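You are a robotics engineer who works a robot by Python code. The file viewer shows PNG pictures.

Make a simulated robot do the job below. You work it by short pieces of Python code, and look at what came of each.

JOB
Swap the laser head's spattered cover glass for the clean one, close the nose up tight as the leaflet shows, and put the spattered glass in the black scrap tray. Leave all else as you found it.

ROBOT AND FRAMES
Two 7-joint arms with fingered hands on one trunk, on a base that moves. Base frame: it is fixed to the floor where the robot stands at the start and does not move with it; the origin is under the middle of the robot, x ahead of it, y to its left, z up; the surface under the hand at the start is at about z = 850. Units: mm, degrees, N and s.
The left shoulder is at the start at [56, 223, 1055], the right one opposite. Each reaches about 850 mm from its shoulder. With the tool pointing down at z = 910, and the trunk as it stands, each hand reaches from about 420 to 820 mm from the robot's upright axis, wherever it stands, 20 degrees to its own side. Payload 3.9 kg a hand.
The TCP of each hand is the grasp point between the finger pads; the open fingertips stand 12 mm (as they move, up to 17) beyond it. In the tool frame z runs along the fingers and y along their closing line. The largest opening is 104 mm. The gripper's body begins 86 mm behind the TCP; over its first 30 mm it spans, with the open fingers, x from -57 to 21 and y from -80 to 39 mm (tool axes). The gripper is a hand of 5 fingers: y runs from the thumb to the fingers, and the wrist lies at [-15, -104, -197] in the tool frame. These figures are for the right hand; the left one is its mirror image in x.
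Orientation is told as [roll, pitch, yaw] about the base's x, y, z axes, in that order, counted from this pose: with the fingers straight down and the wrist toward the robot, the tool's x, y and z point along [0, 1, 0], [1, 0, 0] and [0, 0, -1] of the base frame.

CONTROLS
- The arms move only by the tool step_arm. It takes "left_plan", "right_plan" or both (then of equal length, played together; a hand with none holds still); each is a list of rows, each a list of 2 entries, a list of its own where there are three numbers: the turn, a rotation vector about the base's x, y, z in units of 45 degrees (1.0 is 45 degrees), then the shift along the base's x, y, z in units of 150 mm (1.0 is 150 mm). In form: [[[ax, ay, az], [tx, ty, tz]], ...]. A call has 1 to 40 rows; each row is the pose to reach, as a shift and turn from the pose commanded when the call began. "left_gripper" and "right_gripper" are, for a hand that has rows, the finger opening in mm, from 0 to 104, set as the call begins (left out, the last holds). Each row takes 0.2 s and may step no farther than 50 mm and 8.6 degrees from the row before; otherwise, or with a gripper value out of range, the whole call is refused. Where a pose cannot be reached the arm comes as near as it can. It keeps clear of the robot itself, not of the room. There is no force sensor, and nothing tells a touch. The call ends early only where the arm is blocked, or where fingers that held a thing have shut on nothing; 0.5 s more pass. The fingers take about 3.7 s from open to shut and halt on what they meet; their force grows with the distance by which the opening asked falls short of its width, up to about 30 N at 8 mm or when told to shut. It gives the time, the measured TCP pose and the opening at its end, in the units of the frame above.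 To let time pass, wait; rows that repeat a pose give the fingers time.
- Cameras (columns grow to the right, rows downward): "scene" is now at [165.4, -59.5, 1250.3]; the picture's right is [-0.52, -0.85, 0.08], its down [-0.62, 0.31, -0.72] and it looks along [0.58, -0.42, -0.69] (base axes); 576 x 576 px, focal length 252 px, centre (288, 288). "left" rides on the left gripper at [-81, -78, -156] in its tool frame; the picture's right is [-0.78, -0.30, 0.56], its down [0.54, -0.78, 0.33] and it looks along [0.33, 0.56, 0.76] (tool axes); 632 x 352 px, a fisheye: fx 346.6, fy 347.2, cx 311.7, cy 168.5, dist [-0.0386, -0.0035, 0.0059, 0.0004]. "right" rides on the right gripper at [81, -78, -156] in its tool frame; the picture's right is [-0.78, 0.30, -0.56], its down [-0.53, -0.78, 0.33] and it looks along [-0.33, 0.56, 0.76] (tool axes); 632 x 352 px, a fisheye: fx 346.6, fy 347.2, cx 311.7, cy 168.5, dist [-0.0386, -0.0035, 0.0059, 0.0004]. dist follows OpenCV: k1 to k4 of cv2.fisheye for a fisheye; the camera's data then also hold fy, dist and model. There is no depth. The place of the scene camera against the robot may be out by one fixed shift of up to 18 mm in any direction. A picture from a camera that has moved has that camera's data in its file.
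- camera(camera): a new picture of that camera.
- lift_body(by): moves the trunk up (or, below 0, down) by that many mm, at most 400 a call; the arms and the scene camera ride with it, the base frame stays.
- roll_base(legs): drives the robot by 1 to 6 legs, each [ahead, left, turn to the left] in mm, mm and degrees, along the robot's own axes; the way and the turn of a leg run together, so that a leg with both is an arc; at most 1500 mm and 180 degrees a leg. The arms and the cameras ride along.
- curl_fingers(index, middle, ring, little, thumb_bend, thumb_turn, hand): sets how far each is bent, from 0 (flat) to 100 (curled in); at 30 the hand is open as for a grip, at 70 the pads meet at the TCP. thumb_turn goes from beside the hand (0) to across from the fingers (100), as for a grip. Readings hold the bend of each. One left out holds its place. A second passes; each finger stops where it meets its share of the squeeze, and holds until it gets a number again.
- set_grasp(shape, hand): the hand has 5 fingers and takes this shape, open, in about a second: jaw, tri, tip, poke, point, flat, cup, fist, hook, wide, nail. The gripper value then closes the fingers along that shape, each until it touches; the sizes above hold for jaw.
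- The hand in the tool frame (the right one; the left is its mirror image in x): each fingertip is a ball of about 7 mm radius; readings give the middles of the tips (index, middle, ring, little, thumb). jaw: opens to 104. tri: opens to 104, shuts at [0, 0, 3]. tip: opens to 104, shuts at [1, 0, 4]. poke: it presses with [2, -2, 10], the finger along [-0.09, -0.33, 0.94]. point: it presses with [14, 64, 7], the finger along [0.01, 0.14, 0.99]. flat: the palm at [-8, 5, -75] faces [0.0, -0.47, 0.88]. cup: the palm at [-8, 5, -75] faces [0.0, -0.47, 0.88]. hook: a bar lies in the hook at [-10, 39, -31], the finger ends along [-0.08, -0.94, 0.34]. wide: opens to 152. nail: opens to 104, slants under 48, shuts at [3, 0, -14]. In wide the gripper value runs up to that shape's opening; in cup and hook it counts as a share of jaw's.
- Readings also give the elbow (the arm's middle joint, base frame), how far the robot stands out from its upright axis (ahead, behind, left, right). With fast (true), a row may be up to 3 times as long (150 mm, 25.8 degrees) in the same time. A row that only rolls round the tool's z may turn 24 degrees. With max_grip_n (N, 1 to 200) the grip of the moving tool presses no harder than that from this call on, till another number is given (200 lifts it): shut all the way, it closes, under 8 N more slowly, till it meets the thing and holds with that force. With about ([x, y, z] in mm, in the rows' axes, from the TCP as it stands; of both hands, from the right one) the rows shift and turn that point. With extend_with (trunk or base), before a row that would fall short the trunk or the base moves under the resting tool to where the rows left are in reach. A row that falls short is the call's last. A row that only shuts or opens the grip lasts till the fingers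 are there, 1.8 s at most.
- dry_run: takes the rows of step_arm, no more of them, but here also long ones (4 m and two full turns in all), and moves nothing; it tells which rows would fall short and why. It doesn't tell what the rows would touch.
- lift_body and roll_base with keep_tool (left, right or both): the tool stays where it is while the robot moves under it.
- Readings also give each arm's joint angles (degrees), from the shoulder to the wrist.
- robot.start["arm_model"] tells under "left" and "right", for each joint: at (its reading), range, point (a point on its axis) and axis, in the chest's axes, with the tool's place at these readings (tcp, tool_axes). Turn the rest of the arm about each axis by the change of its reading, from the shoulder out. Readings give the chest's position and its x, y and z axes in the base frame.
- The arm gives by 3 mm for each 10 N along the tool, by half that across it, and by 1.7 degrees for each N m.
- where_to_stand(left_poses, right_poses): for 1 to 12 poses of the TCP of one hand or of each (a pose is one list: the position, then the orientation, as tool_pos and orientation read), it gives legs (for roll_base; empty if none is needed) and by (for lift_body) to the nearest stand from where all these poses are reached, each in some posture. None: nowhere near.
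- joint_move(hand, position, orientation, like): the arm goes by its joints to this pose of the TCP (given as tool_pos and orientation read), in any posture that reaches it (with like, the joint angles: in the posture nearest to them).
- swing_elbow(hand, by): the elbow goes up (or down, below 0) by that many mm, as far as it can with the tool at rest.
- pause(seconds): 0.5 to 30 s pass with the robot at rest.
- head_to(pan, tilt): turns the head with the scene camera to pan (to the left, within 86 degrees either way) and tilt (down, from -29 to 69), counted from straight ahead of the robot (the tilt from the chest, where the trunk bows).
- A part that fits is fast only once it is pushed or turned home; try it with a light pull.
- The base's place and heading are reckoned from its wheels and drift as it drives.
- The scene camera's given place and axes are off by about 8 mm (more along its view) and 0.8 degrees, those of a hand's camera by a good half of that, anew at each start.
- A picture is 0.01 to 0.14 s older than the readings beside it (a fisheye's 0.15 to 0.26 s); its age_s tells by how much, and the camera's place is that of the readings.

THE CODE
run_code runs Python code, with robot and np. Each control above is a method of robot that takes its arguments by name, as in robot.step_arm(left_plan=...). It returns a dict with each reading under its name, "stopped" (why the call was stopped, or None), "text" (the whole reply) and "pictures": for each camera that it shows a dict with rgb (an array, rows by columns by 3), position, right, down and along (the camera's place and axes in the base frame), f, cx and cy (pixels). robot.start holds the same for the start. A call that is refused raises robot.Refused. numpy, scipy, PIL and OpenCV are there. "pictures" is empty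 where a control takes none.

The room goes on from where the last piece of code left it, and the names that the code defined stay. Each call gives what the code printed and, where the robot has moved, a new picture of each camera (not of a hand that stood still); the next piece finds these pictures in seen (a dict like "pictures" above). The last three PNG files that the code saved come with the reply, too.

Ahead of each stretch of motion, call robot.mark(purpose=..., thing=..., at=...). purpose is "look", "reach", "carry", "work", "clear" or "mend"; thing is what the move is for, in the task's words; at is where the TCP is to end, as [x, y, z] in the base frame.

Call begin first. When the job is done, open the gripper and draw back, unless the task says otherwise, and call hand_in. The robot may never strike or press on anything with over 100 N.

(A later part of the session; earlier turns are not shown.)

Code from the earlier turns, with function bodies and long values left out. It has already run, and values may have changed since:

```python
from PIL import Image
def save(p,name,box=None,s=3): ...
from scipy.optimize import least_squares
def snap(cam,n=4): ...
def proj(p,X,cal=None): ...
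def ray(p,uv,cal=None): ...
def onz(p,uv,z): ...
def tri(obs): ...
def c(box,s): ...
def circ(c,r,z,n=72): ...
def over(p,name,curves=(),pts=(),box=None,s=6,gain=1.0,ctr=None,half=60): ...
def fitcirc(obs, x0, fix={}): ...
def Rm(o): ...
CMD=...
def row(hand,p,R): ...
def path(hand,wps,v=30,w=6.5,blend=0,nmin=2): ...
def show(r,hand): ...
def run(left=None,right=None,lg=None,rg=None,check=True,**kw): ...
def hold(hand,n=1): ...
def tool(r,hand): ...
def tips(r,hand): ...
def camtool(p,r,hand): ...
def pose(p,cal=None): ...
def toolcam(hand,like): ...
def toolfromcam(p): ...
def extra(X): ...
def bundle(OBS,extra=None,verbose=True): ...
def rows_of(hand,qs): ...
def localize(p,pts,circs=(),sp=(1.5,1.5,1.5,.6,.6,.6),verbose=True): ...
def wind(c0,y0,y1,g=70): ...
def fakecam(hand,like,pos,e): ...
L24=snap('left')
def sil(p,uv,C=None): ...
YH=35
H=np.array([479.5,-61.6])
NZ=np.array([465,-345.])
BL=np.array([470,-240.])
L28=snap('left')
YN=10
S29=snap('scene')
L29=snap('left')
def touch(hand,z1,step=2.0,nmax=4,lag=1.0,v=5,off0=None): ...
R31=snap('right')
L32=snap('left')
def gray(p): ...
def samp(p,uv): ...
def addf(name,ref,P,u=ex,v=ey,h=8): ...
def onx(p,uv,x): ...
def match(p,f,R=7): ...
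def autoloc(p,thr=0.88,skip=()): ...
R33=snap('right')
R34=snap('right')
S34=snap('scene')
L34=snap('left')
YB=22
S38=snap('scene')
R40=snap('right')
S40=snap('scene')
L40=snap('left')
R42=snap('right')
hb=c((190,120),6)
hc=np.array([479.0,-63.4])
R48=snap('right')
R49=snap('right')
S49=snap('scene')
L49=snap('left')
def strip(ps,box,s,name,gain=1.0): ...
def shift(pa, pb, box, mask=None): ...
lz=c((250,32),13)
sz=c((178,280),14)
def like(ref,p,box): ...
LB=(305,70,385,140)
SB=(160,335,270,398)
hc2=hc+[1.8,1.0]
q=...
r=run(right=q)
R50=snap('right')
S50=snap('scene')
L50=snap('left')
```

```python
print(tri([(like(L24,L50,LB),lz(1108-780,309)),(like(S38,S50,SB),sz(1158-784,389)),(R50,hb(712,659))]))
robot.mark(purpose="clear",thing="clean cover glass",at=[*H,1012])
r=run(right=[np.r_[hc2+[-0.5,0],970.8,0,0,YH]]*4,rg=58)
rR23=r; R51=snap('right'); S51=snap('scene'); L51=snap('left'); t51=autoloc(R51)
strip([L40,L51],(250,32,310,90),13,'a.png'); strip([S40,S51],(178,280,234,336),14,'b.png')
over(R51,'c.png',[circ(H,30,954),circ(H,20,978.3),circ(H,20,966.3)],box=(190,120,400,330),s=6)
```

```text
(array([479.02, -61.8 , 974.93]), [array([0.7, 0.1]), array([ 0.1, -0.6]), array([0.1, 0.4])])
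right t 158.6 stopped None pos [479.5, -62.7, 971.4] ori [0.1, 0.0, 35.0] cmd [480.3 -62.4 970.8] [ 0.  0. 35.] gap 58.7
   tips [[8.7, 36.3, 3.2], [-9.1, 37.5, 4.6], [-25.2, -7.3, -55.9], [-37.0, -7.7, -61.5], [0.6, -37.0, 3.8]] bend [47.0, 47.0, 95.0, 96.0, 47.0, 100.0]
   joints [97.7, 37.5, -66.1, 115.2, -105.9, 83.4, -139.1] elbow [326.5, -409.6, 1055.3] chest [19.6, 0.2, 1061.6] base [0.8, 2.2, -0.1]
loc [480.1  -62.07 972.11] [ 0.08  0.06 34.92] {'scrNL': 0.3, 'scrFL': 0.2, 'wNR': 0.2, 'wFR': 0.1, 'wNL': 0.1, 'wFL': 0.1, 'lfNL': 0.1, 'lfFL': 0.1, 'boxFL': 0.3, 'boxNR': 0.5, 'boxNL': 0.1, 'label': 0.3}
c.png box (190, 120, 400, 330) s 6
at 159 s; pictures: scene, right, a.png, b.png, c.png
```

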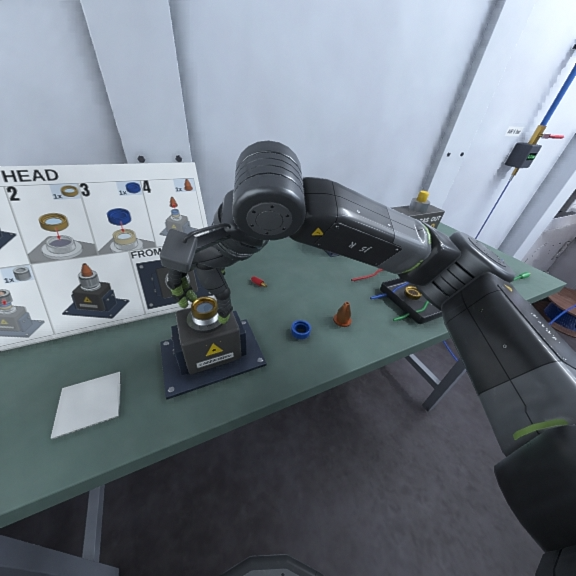

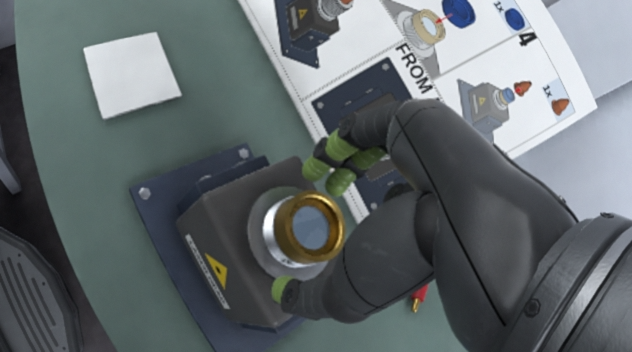

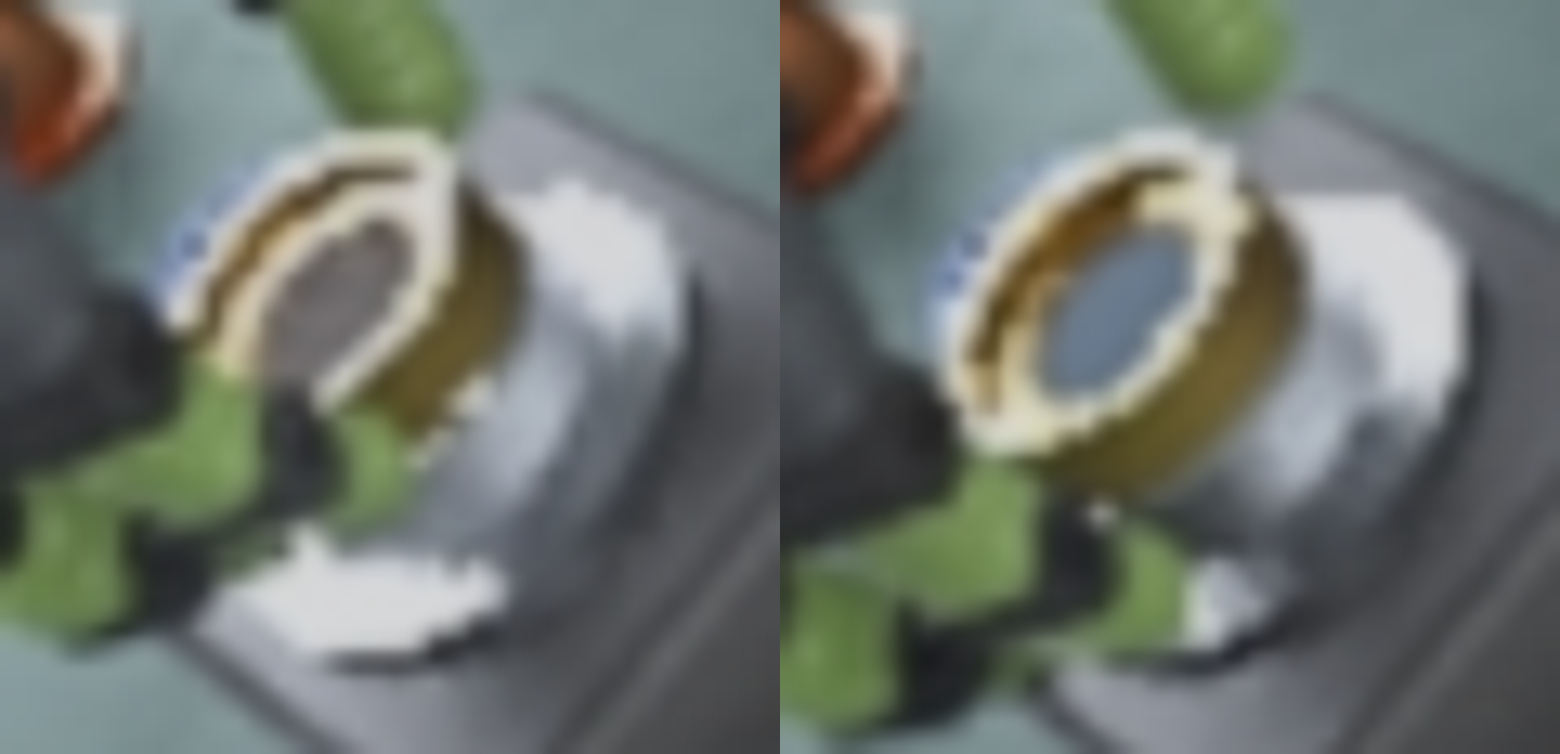

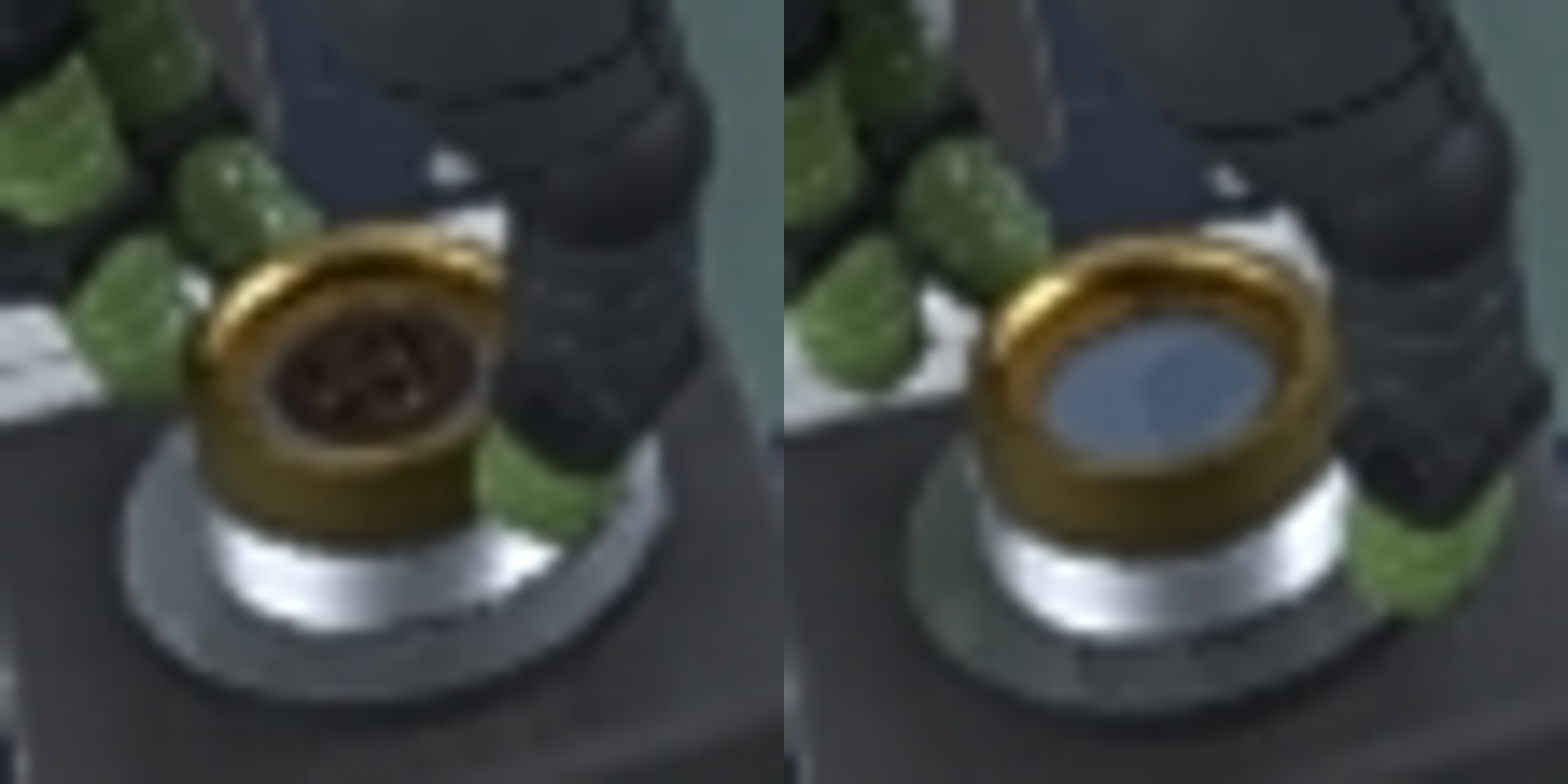

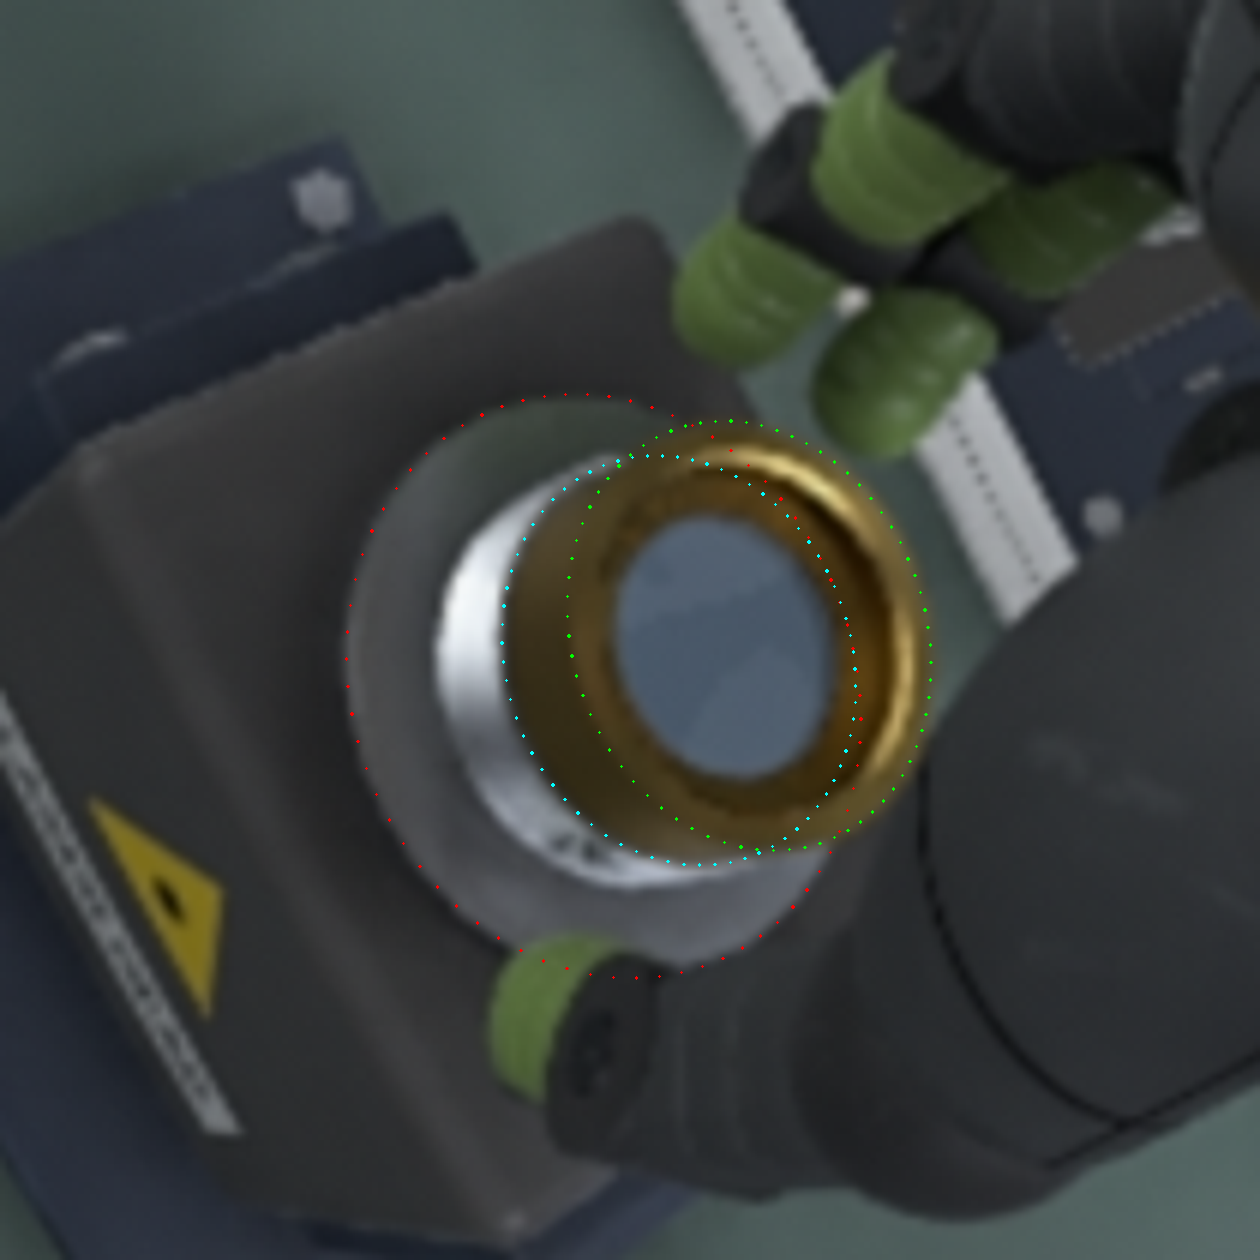

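```python
print(tri([(like(L24,L51,LB),lz(1117-780,310)),(like(S38,S51,SB),sz(1160-784,389)),(R51,hb(725,647))]))
robot.mark(purpose="reach",thing="blue ring",at=[*BL,867])
q=path('right',[([*CMD['right'][0][:2],1015],YH),([473,-170,1012],28),([*BL,950],YB),([*BL,865.6],YB)],v=24,blend=18)
r=run(right=q,rg=58)
rR24=r; R52=snap('right'); S52=snap('scene'); L52=snap('left')
strip([R33,R52],(255,150,365,310),7,'a.png')
```

```text
(array([478.83, -61.9 , 973.97]), [array([ 0.4, -0. ]), array([-0. , -0.1]), array([0.7, 0.1])])
right t 163.0 stopped None pos [467.5, -238.4, 867.4] ori [0.3, 0.0, 22.2] cmd [ 470.  -240.   865.6] [ 0.  0. 22.] gap 59.0
   tips [[8.7, 36.3, 3.2], [-9.4, 36.3, 4.6], [-25.2, -7.3, -55.9], [-36.9, -9.6, -62.6], [0.6, -37.0, 3.8]] bend [47.0, 47.0, 95.0, 96.0, 48.0, 100.0]
   joints [78.4, 68.9, -64.4, 124.8, -112.5, 67.8, -145.6] elbow [188.3, -522.5, 1011.0] chest [18.8, -0.4, 1062.3] base [0.8, 2.2, -0.1]
at 163 s; pictures: scene, right, a.png
```

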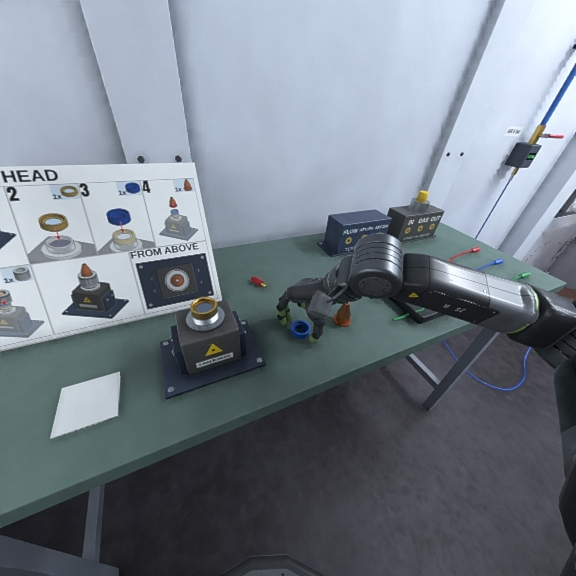

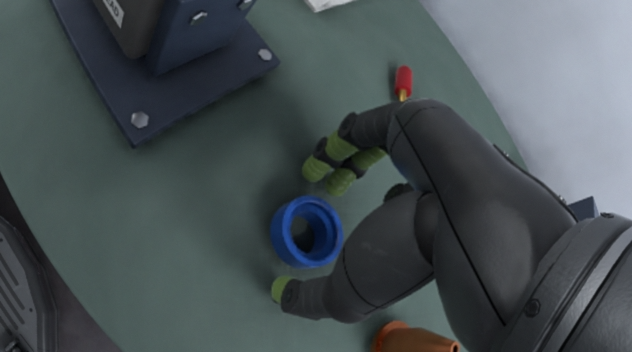

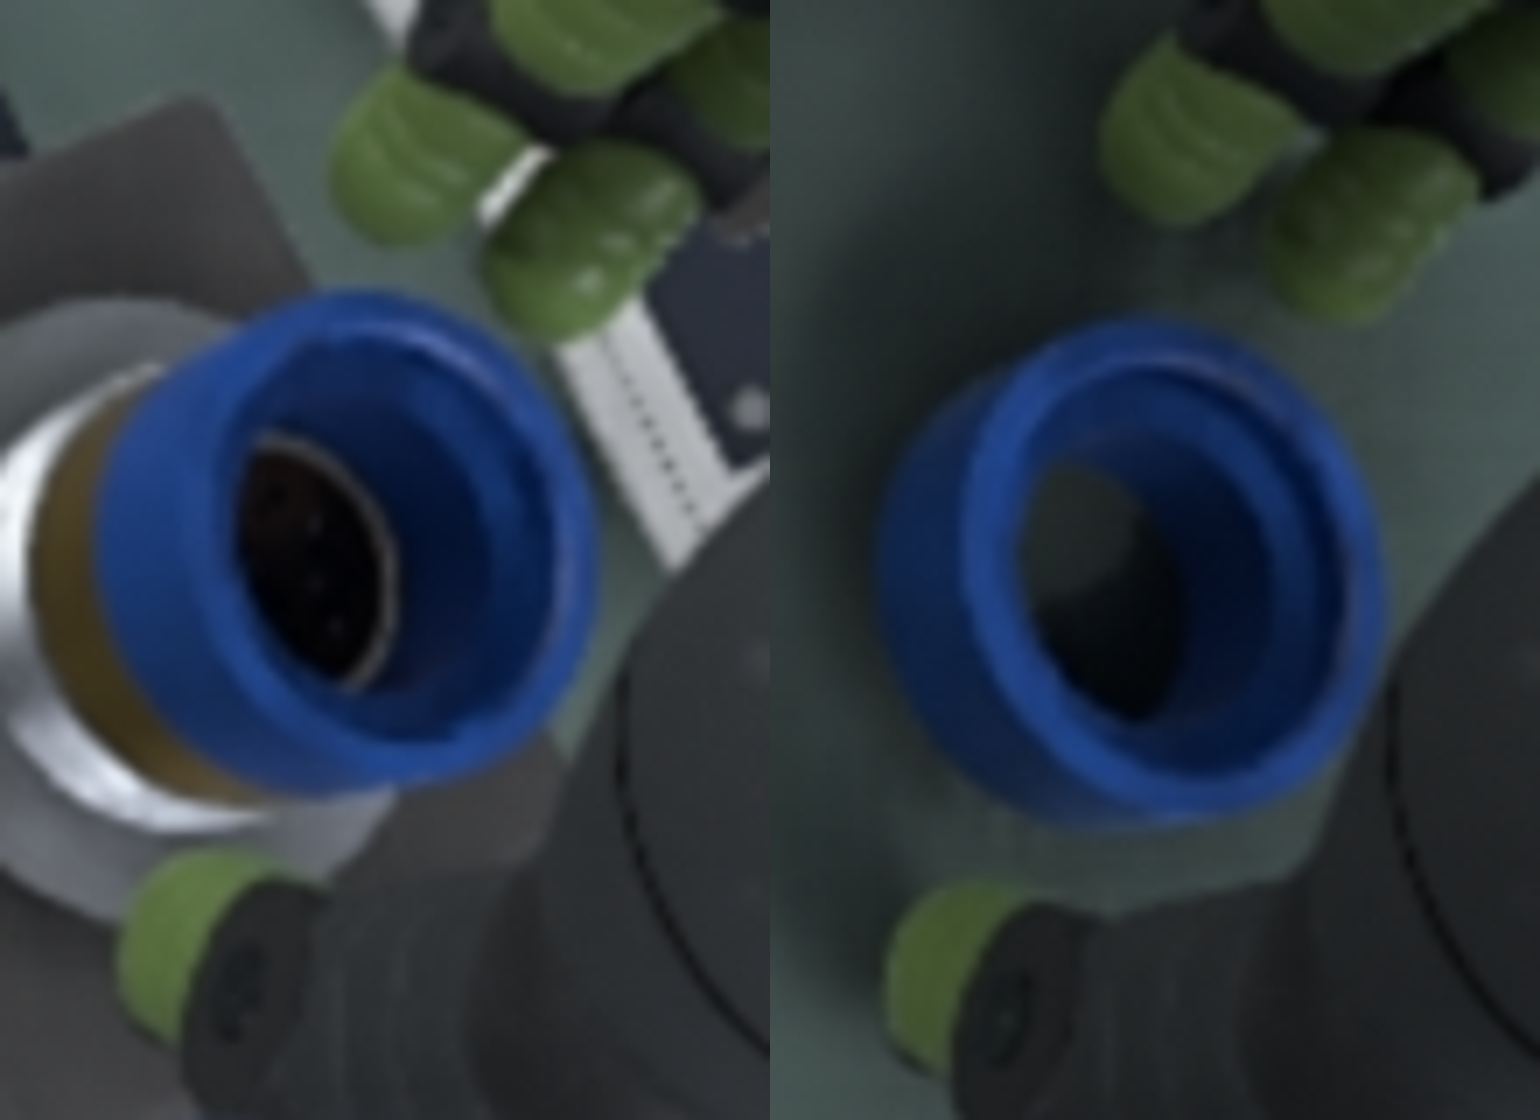

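```python
cb=np.array([469.8,-241.5,865.5])
r=run(right=[np.r_[cb,0,0,YB]]*6,rg=0,max_grip_n=12)
R53=snap('right')
assert 28<r['right_finger_gap']<36
robot.mark(purpose="carry",thing="blue ring (onto the clean glass)",at=[*H,990])
hc=np.array([479.6,-63.3])
q=path('right',[([*cb[:2],965],YB),([473,-170,1026],28),([*hc,1026],YH),([*hc,996],YH)],v=24,blend=18)
r=run(right=q)
rR25=r; R54=snap('right'); S54=snap('scene'); L54=snap('left'); t54=autoloc(R54)
strip([L34,L54],(240,18,300,82),13,'a.png'); strip([S34,S54],(178,274,234,330),14,'b.png'); strip([R34,R54],(240,170,350,300),7,'c.png')
```

```text
right t 164.7 stopped None pos [468.5, -241.6, 865.7] ori [0.3, 0.1, 22.2] cmd [ 469.8 -241.5  865.5] [ 0.  0. 22.] gap 31.0
   tips [[9.0, 20.5, 4.4], [-8.4, 21.7, 3.5], [-25.9, -6.4, -59.2], [-35.1, -8.0, -64.6], [0.6, -26.4, 2.7]] bend [59.0, 58.0, 98.0, 99.0, 56.0, 100.0]
   joints [78.3, 69.3, -64.3, 124.9, -112.3, 67.6, -145.9] elbow [180.4, -524.2, 1016.9] chest [18.9, -0.4, 1062.3] base [0.8, 2.2, -0.1]
right t 169.3 stopped None pos [479.1, -63.6, 997.7] ori [0.3, 0.0, 34.8] cmd [479.6 -63.3 996. ] [ 0.  0. 35.] gap 30.2
   tips [[9.0, 20.5, 4.4], [-8.4, 21.7, 3.5], [-24.4, -4.8, -65.6], [-37.1, -5.0, -71.4], [0.6, -26.4, 2.7]] bend [59.0, 58.0, 100.0, 100.0, 56.0, 100.0]
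   joints [99.5, 36.3, -63.4, 113.6, -103.6, 86.4, -139.7] elbow [327.8, -400.1, 1066.1] chest [18.9, 1.0, 1061.9] base [0.8, 2.2, -0.1]
loc [480.21 -61.68 996.81] [ 0.26 -0.14 34.72] {'scrNL': 0.3, 'scrFL': 0.0, 'wNR': 0.1, 'wFR': 0.3, 'wNL': 0.1, 'wFL': 0.1, 'lfNL': 0.1, 'lfFL': 0.1, 'boxFL': 0.1, 'boxNR': 0.2, 'boxNL': 0.0, 'label': 0.3}
at 169 s; pictures: scene, right, a.png, b.png, c.png
```

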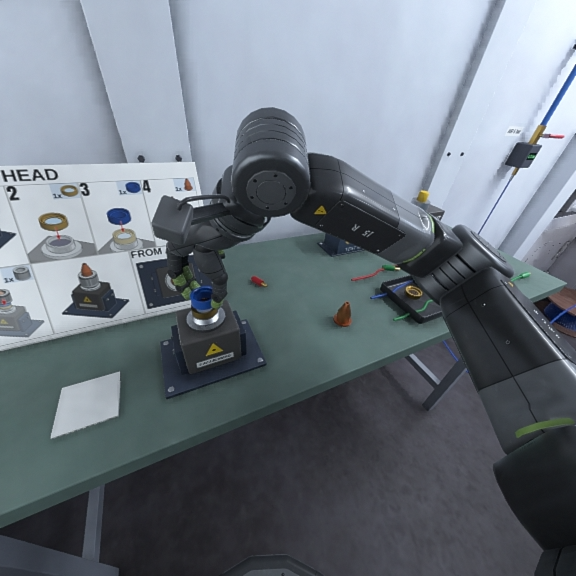

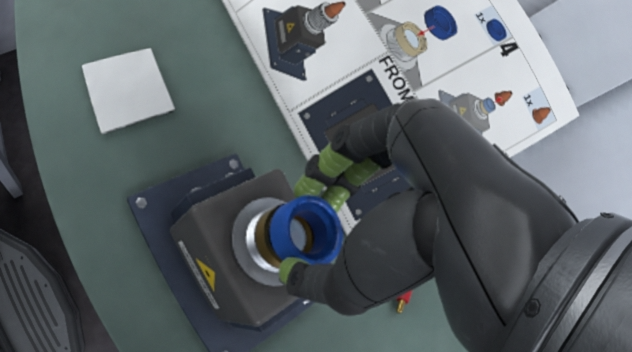

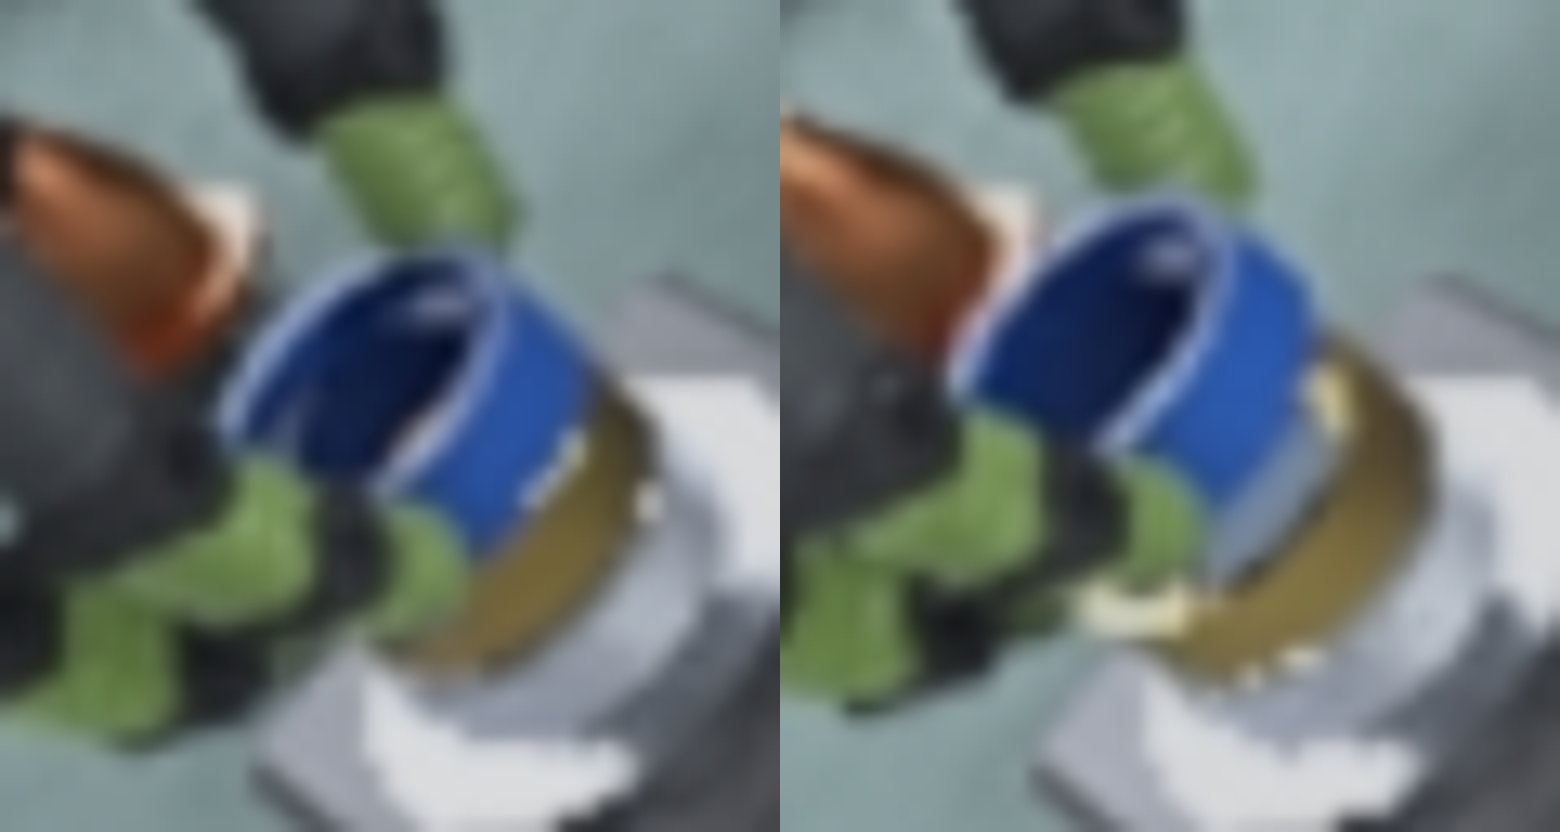

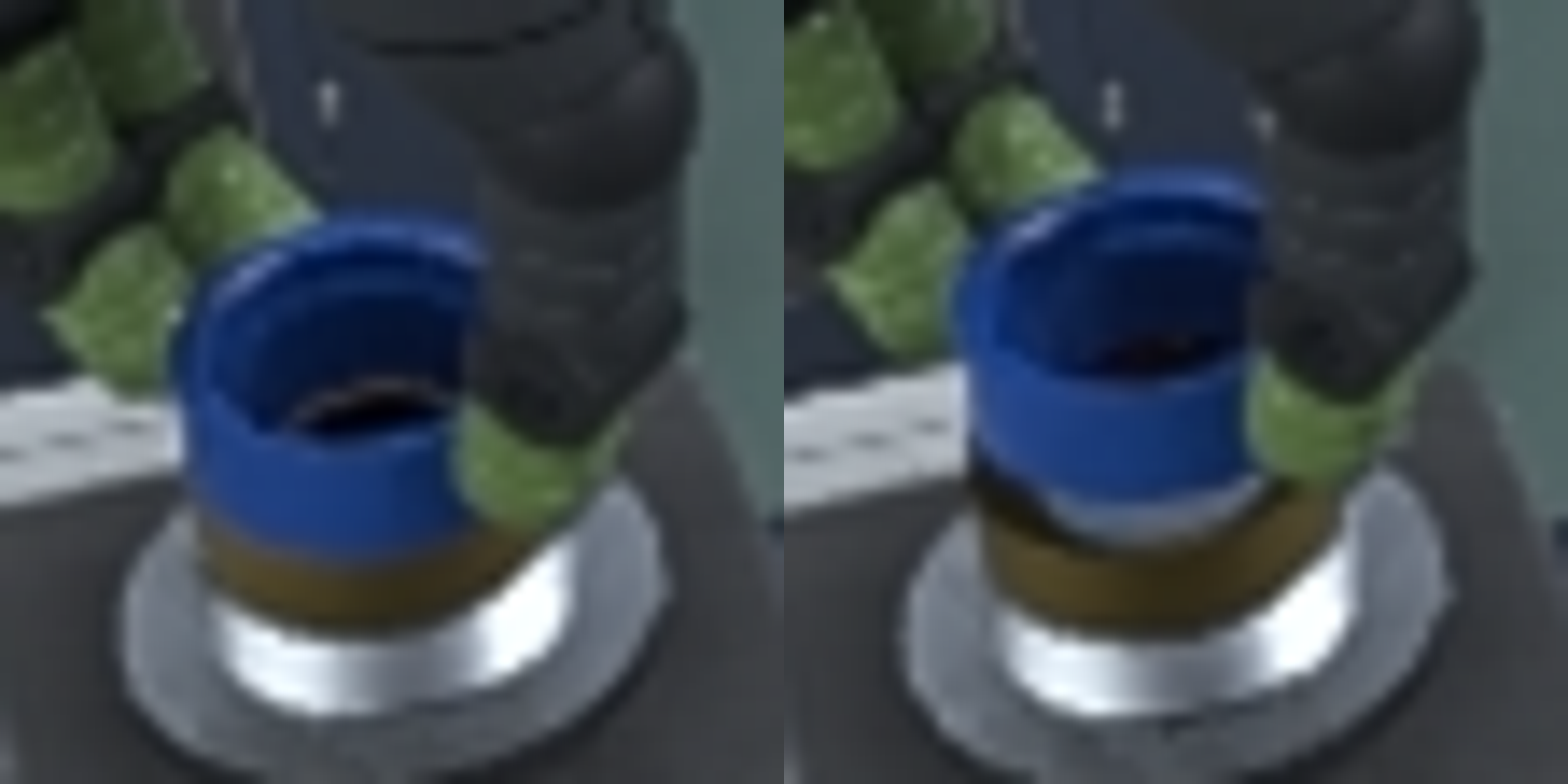

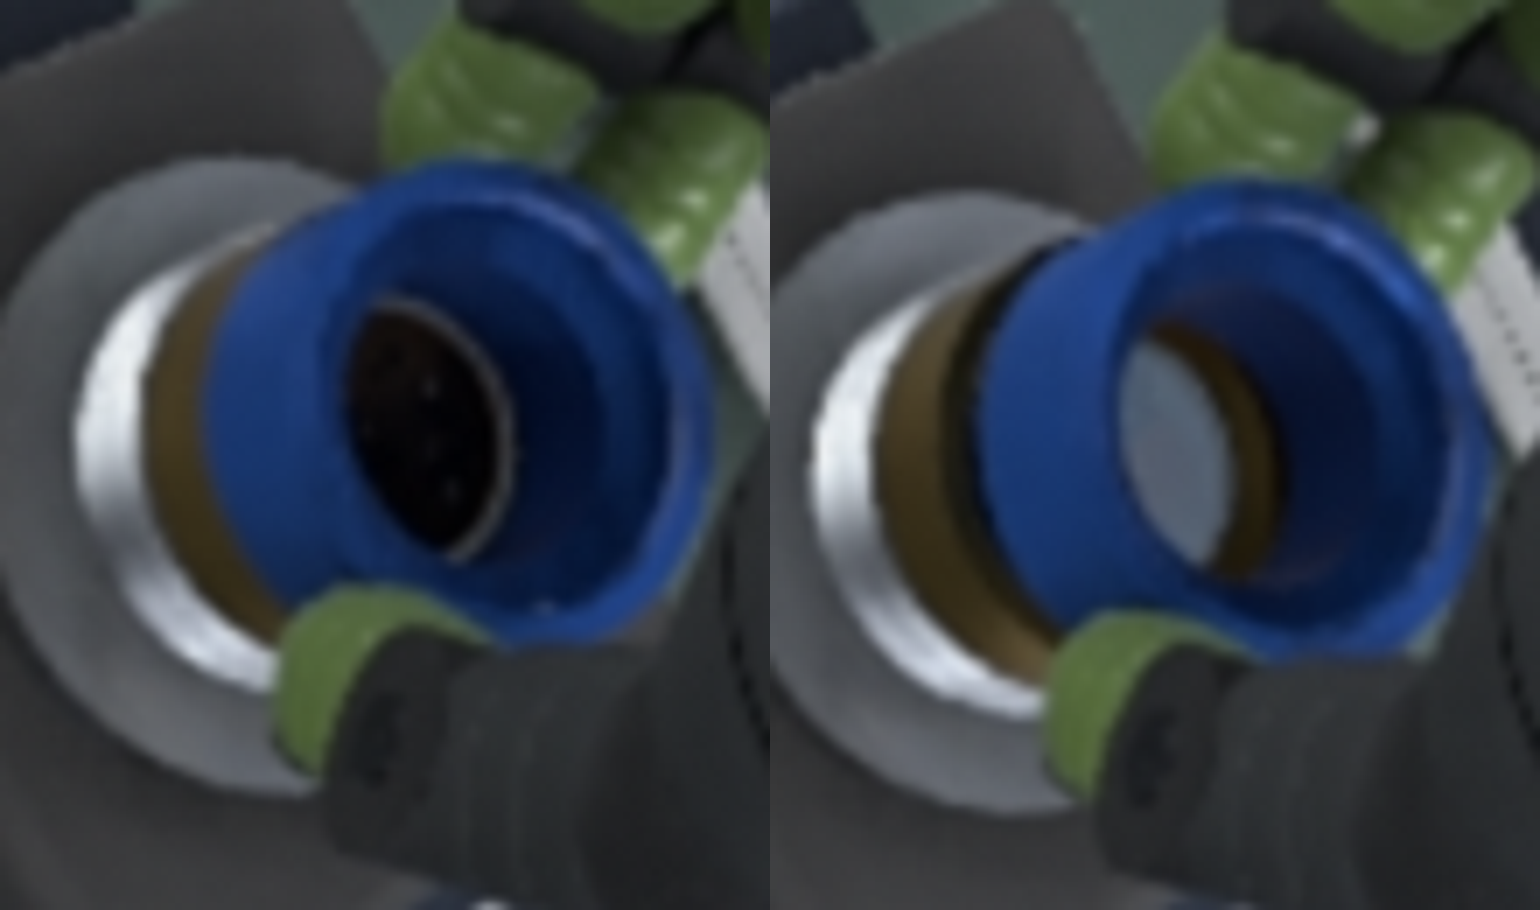

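```python
def disp(P,refs,news,shifts):
    (La,Sa,Ra),(Lb,Sb,Rb)=refs,news
    A=[like(L24,La,LB),like(S38,Sa,SB),Ra]; Bq=[like(L24,Lb,LB),like(S38,Sb,SB),Rb]
    Q,e=tri([(b_,proj(a_,P)[0]+np.array(s)) for a_,b_,s in zip(A,Bq,shifts)]); return Q-np.array(P),e
print(disp([*H,988],(L34,S34,R34),(L54,S54,R54),[np.array([-52,-50])/13,np.array([-3,-50])/14,np.array([8,20])/7]))
strip([L28,L32,L34],(240,18,300,82),9,'a.png')
```

```text
(array([-0.66, -0.76,  8.34]), [array([0.1, 0.1]), array([ 0. , -0.2]), array([-0.3,  0.2])])
at 169 s; pictures: a.png
```

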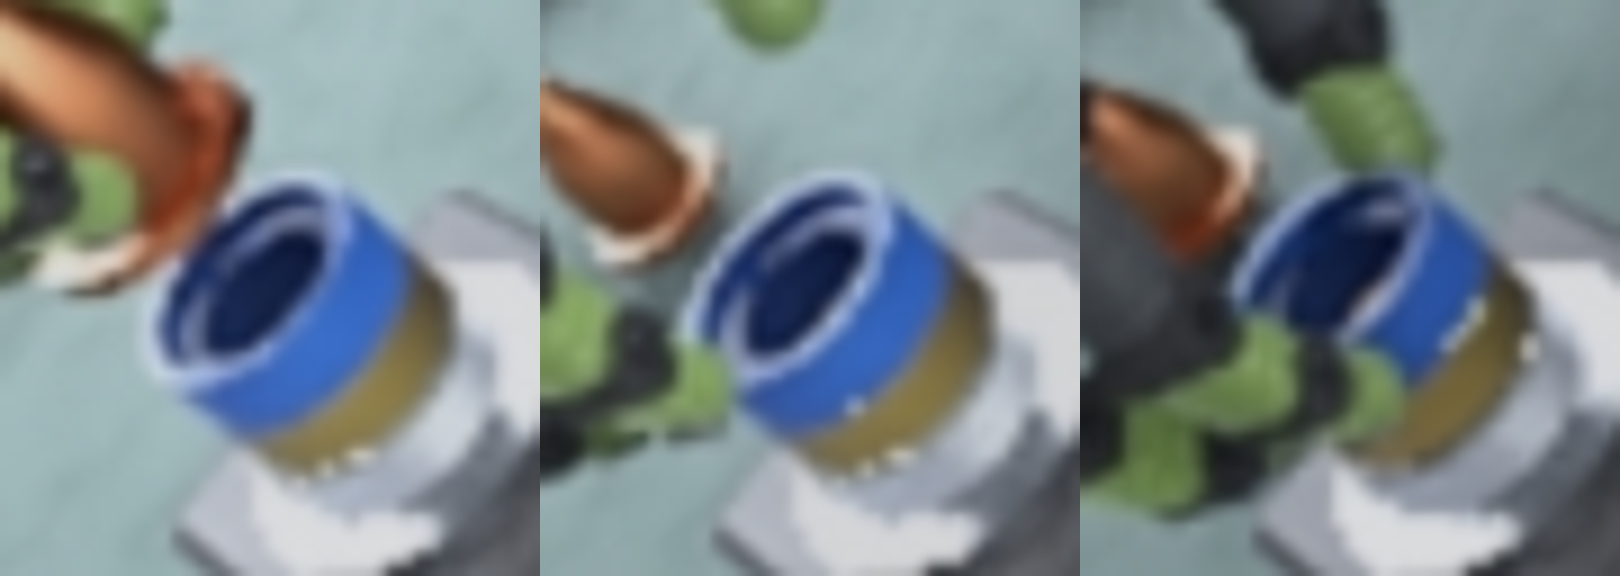

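```python
hc2=hc+[0.9,0.8]
q=[np.r_[hc2,z,0,0,YH] for z in (994.5,992.5,990.3,988.2,986.2)]
r=run(right=q)
rR26=r; R55=snap('right'); S55=snap('scene'); L55=snap('left'); t55=autoloc(R55)
strip([L34,L55],(240,18,300,82),13,'a.png'); strip([S34,S55],(178,274,234,330),14,'b.png'); strip([R34,R55],(240,170,350,300),7,'c.png')
```

```text
right t 170.6 stopped None pos [479.1, -62.2, 987.0] ori [0.3, 0.0, 34.8] cmd [480.5 -62.5 986.2] [ 0.  0. 35.] gap 30.6
   tips [[9.0, 20.5, 4.4], [-9.8, 22.0, 3.1], [-24.4, -4.8, -65.6], [-37.1, -5.0, -71.4], [0.6, -26.4, 2.7]] bend [59.0, 59.0, 100.0, 100.0, 56.0, 100.0]
   joints [98.5, 36.4, -64.0, 114.0, -104.7, 85.6, -139.5] elbow [327.5, -401.8, 1061.9] chest [19.0, 1.1, 1061.9] base [0.8, 2.2, -0.1]
loc [480.86 -61.13 988.8 ] [ 0.23 -0.01 34.74] {'scrNL': 0.1, 'scrFL': 0.3, 'wNR': 0.2, 'wFR': 0.3, 'wNL': 0.2, 'wFL': 0.1, 'lfNL': 0.1, 'lfFL': 0.1, 'boxFL': 0.4, 'boxNR': 0.3, 'boxNL': 0.1, 'label': 0.3}
at 171 s; pictures: scene, right, a.png, b.png, c.png
```

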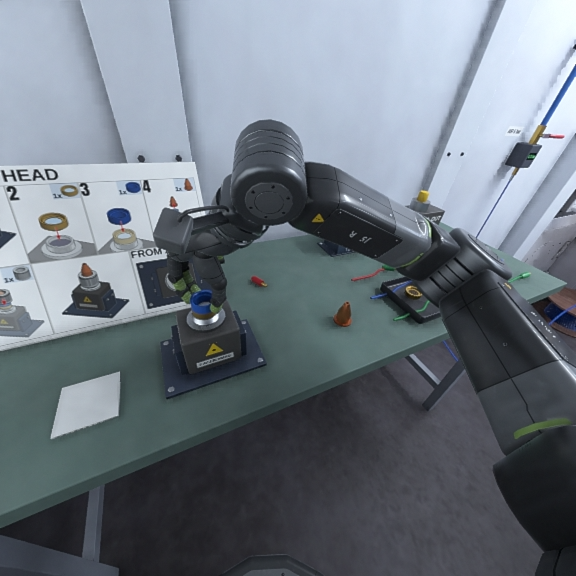

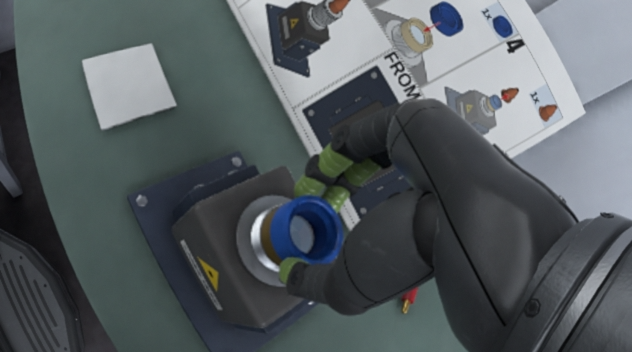

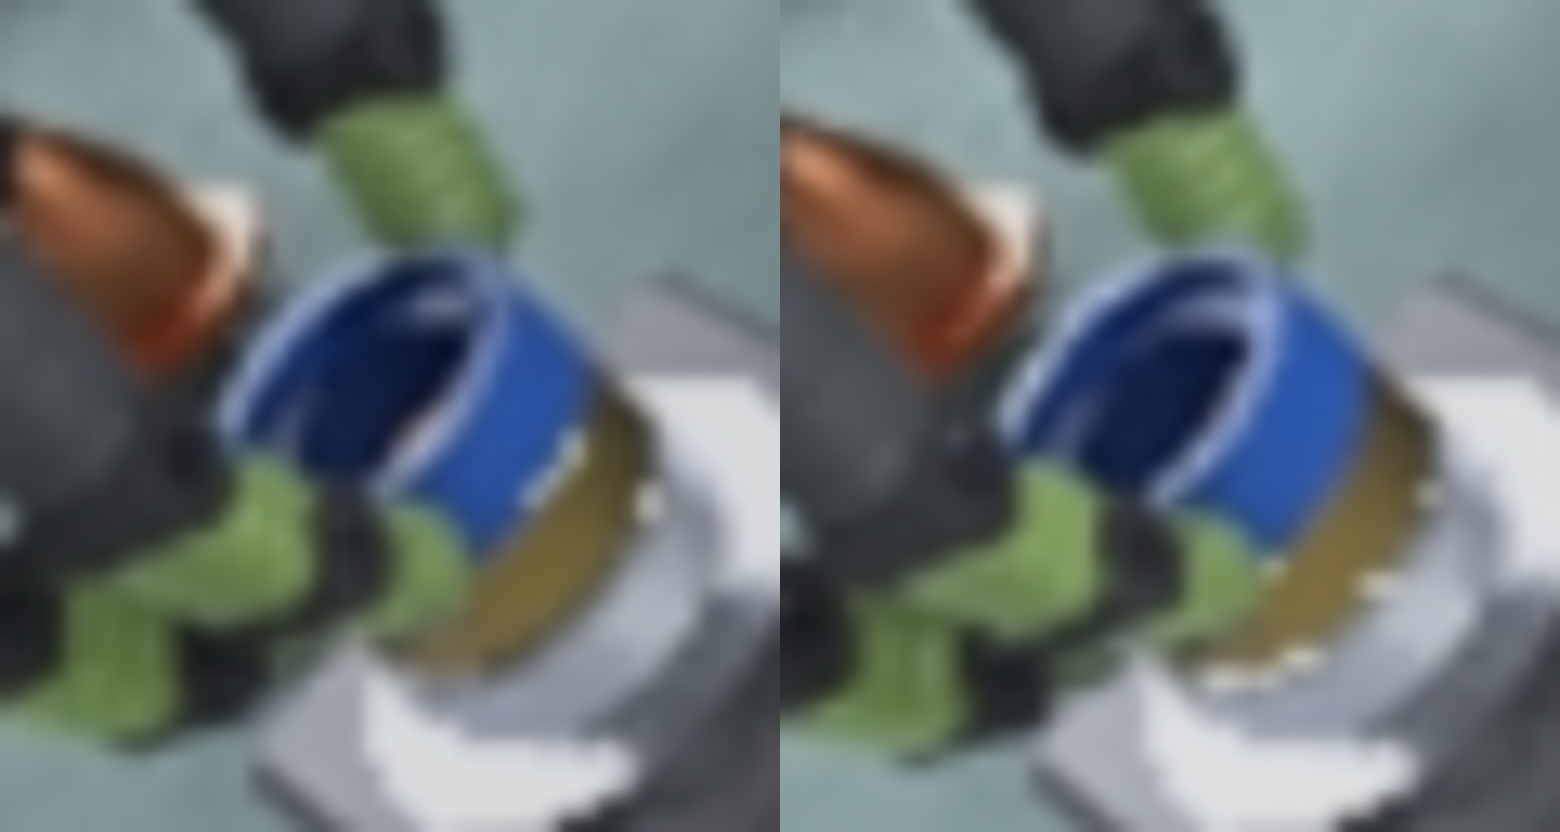

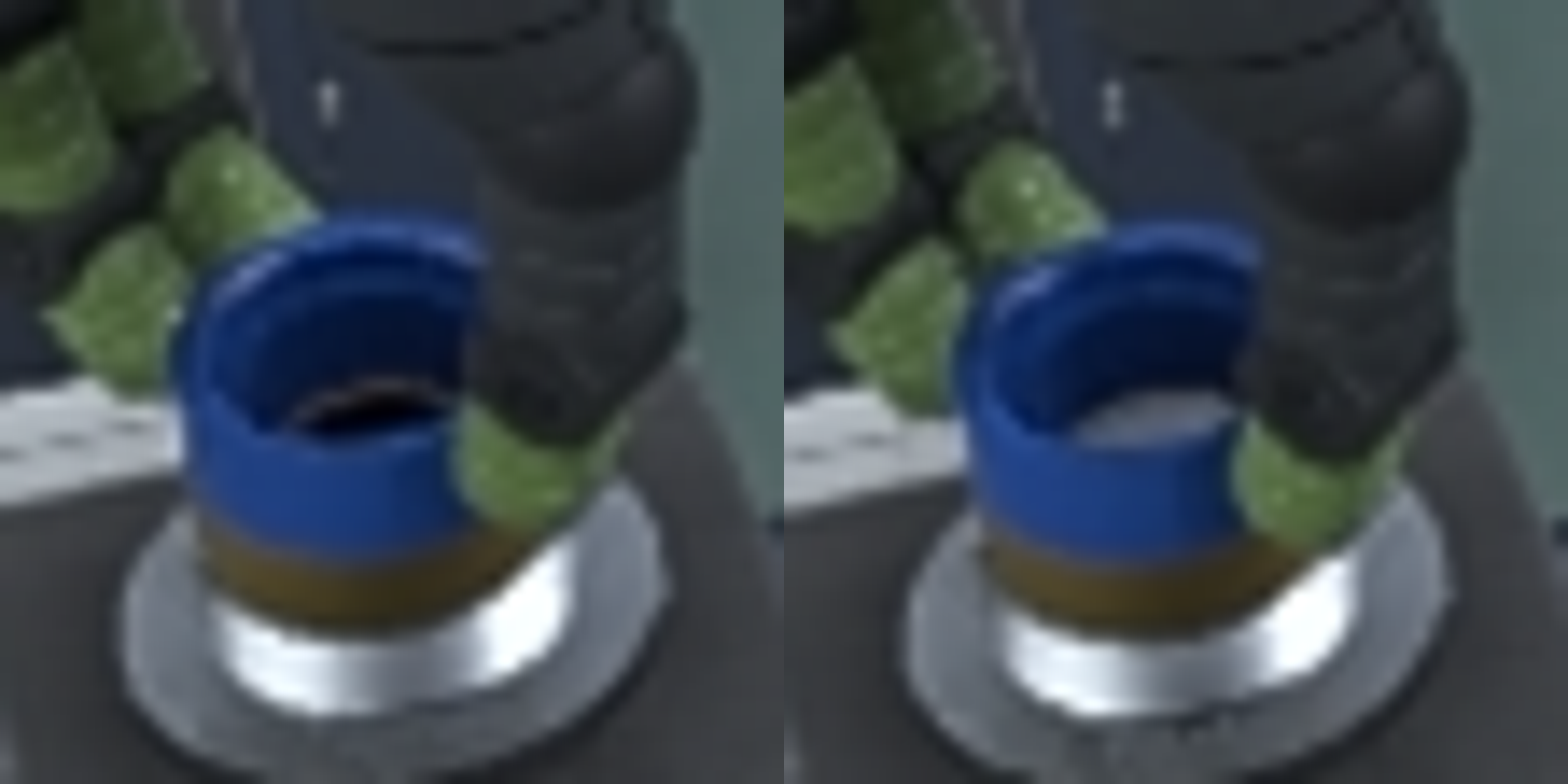

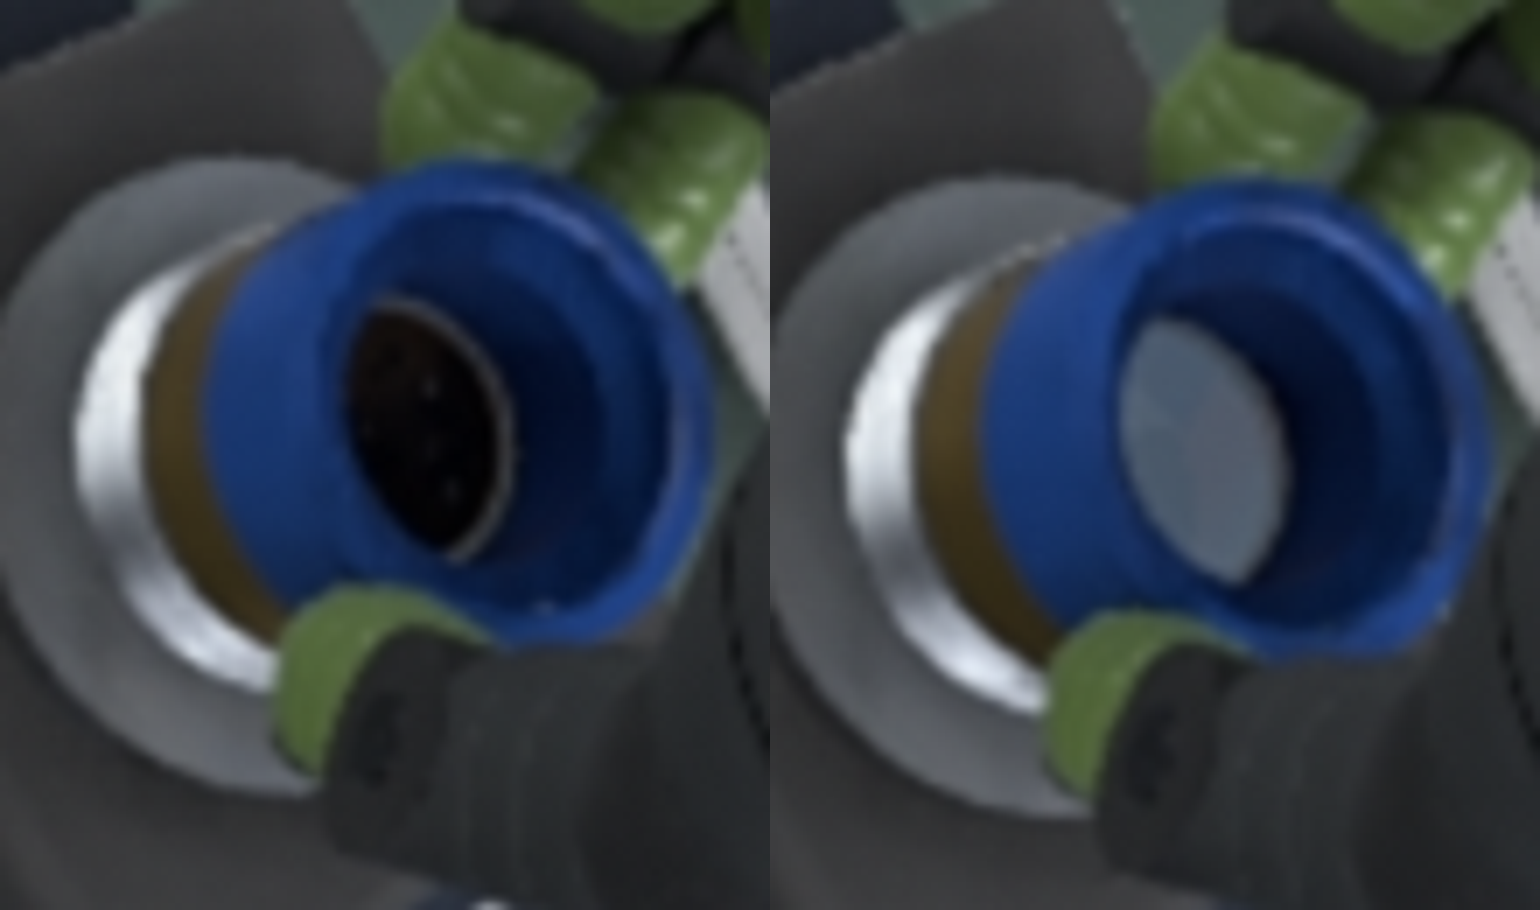

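```python
robot.mark(purpose="clear",thing="blue ring",at=[*H,1028])
r=run(right=[np.r_[hc2,986.8,0,0,YH]]*4,rg=58)
robot.mark(purpose="reach",thing="copper nozzle",at=[*NZ,874])
q=path('right',[([*hc2,1030],YH),([474,-190,1026],24),([*NZ,965],YN),([*NZ,873],YN)],v=24,blend=18)
r=run(right=q,rg=54)
rR27=r; R56=snap('right'); S56=snap('scene'); L56=snap('left')
strip([R31,R56],(255,150,365,310),7,'a.png'); strip([S29,S56],(178,274,234,330),12,'b.png'); strip([L29,L56],(240,18,300,82),11,'c.png')
```

```text
right t 172.7 stopped None pos [477.6, -61.7, 988.4] ori [0.3, 0.0, 34.8] cmd [480.5 -62.5 986.8] [ 0.  0. 35.] gap 58.7
   tips [[9.1, 36.5, 4.1], [-9.1, 36.6, 3.4], [-24.4, -7.2, -54.2], [-37.2, -7.9, -62.5], [0.5, -37.1, 3.7]] bend [47.0, 47.0, 95.0, 96.0, 47.0, 100.0]
   joints [98.6, 36.4, -64.0, 114.1, -104.7, 85.7, -139.3] elbow [327.5, -401.8, 1061.9] chest [18.9, 1.0, 1061.9] base [0.8, 2.2, -0.1]
right t 177.8 stopped None pos [463.6, -343.2, 874.1] ori [0.4, 0.0, 10.1] cmd [ 465. -345.  873.] [ 0.  0. 10.] gap 53.2
   tips [[9.7, 33.8, 3.6], [-8.6, 33.7, 4.4], [-24.4, -7.2, -54.2], [-36.0, -7.6, -60.6], [-0.4, -35.1, 2.1]] bend [49.0, 50.0, 95.0, 96.0, 50.0, 100.0]
   joints [76.6, 83.0, -63.0, 121.4, -108.0, 62.9, -148.6] elbow [111.3, -545.4, 1043.0] chest [17.8, -0.9, 1064.1] base [0.8, 2.2, -0.1]
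at 178 s; pictures: scene, right, a.png, b.png, c.png
```

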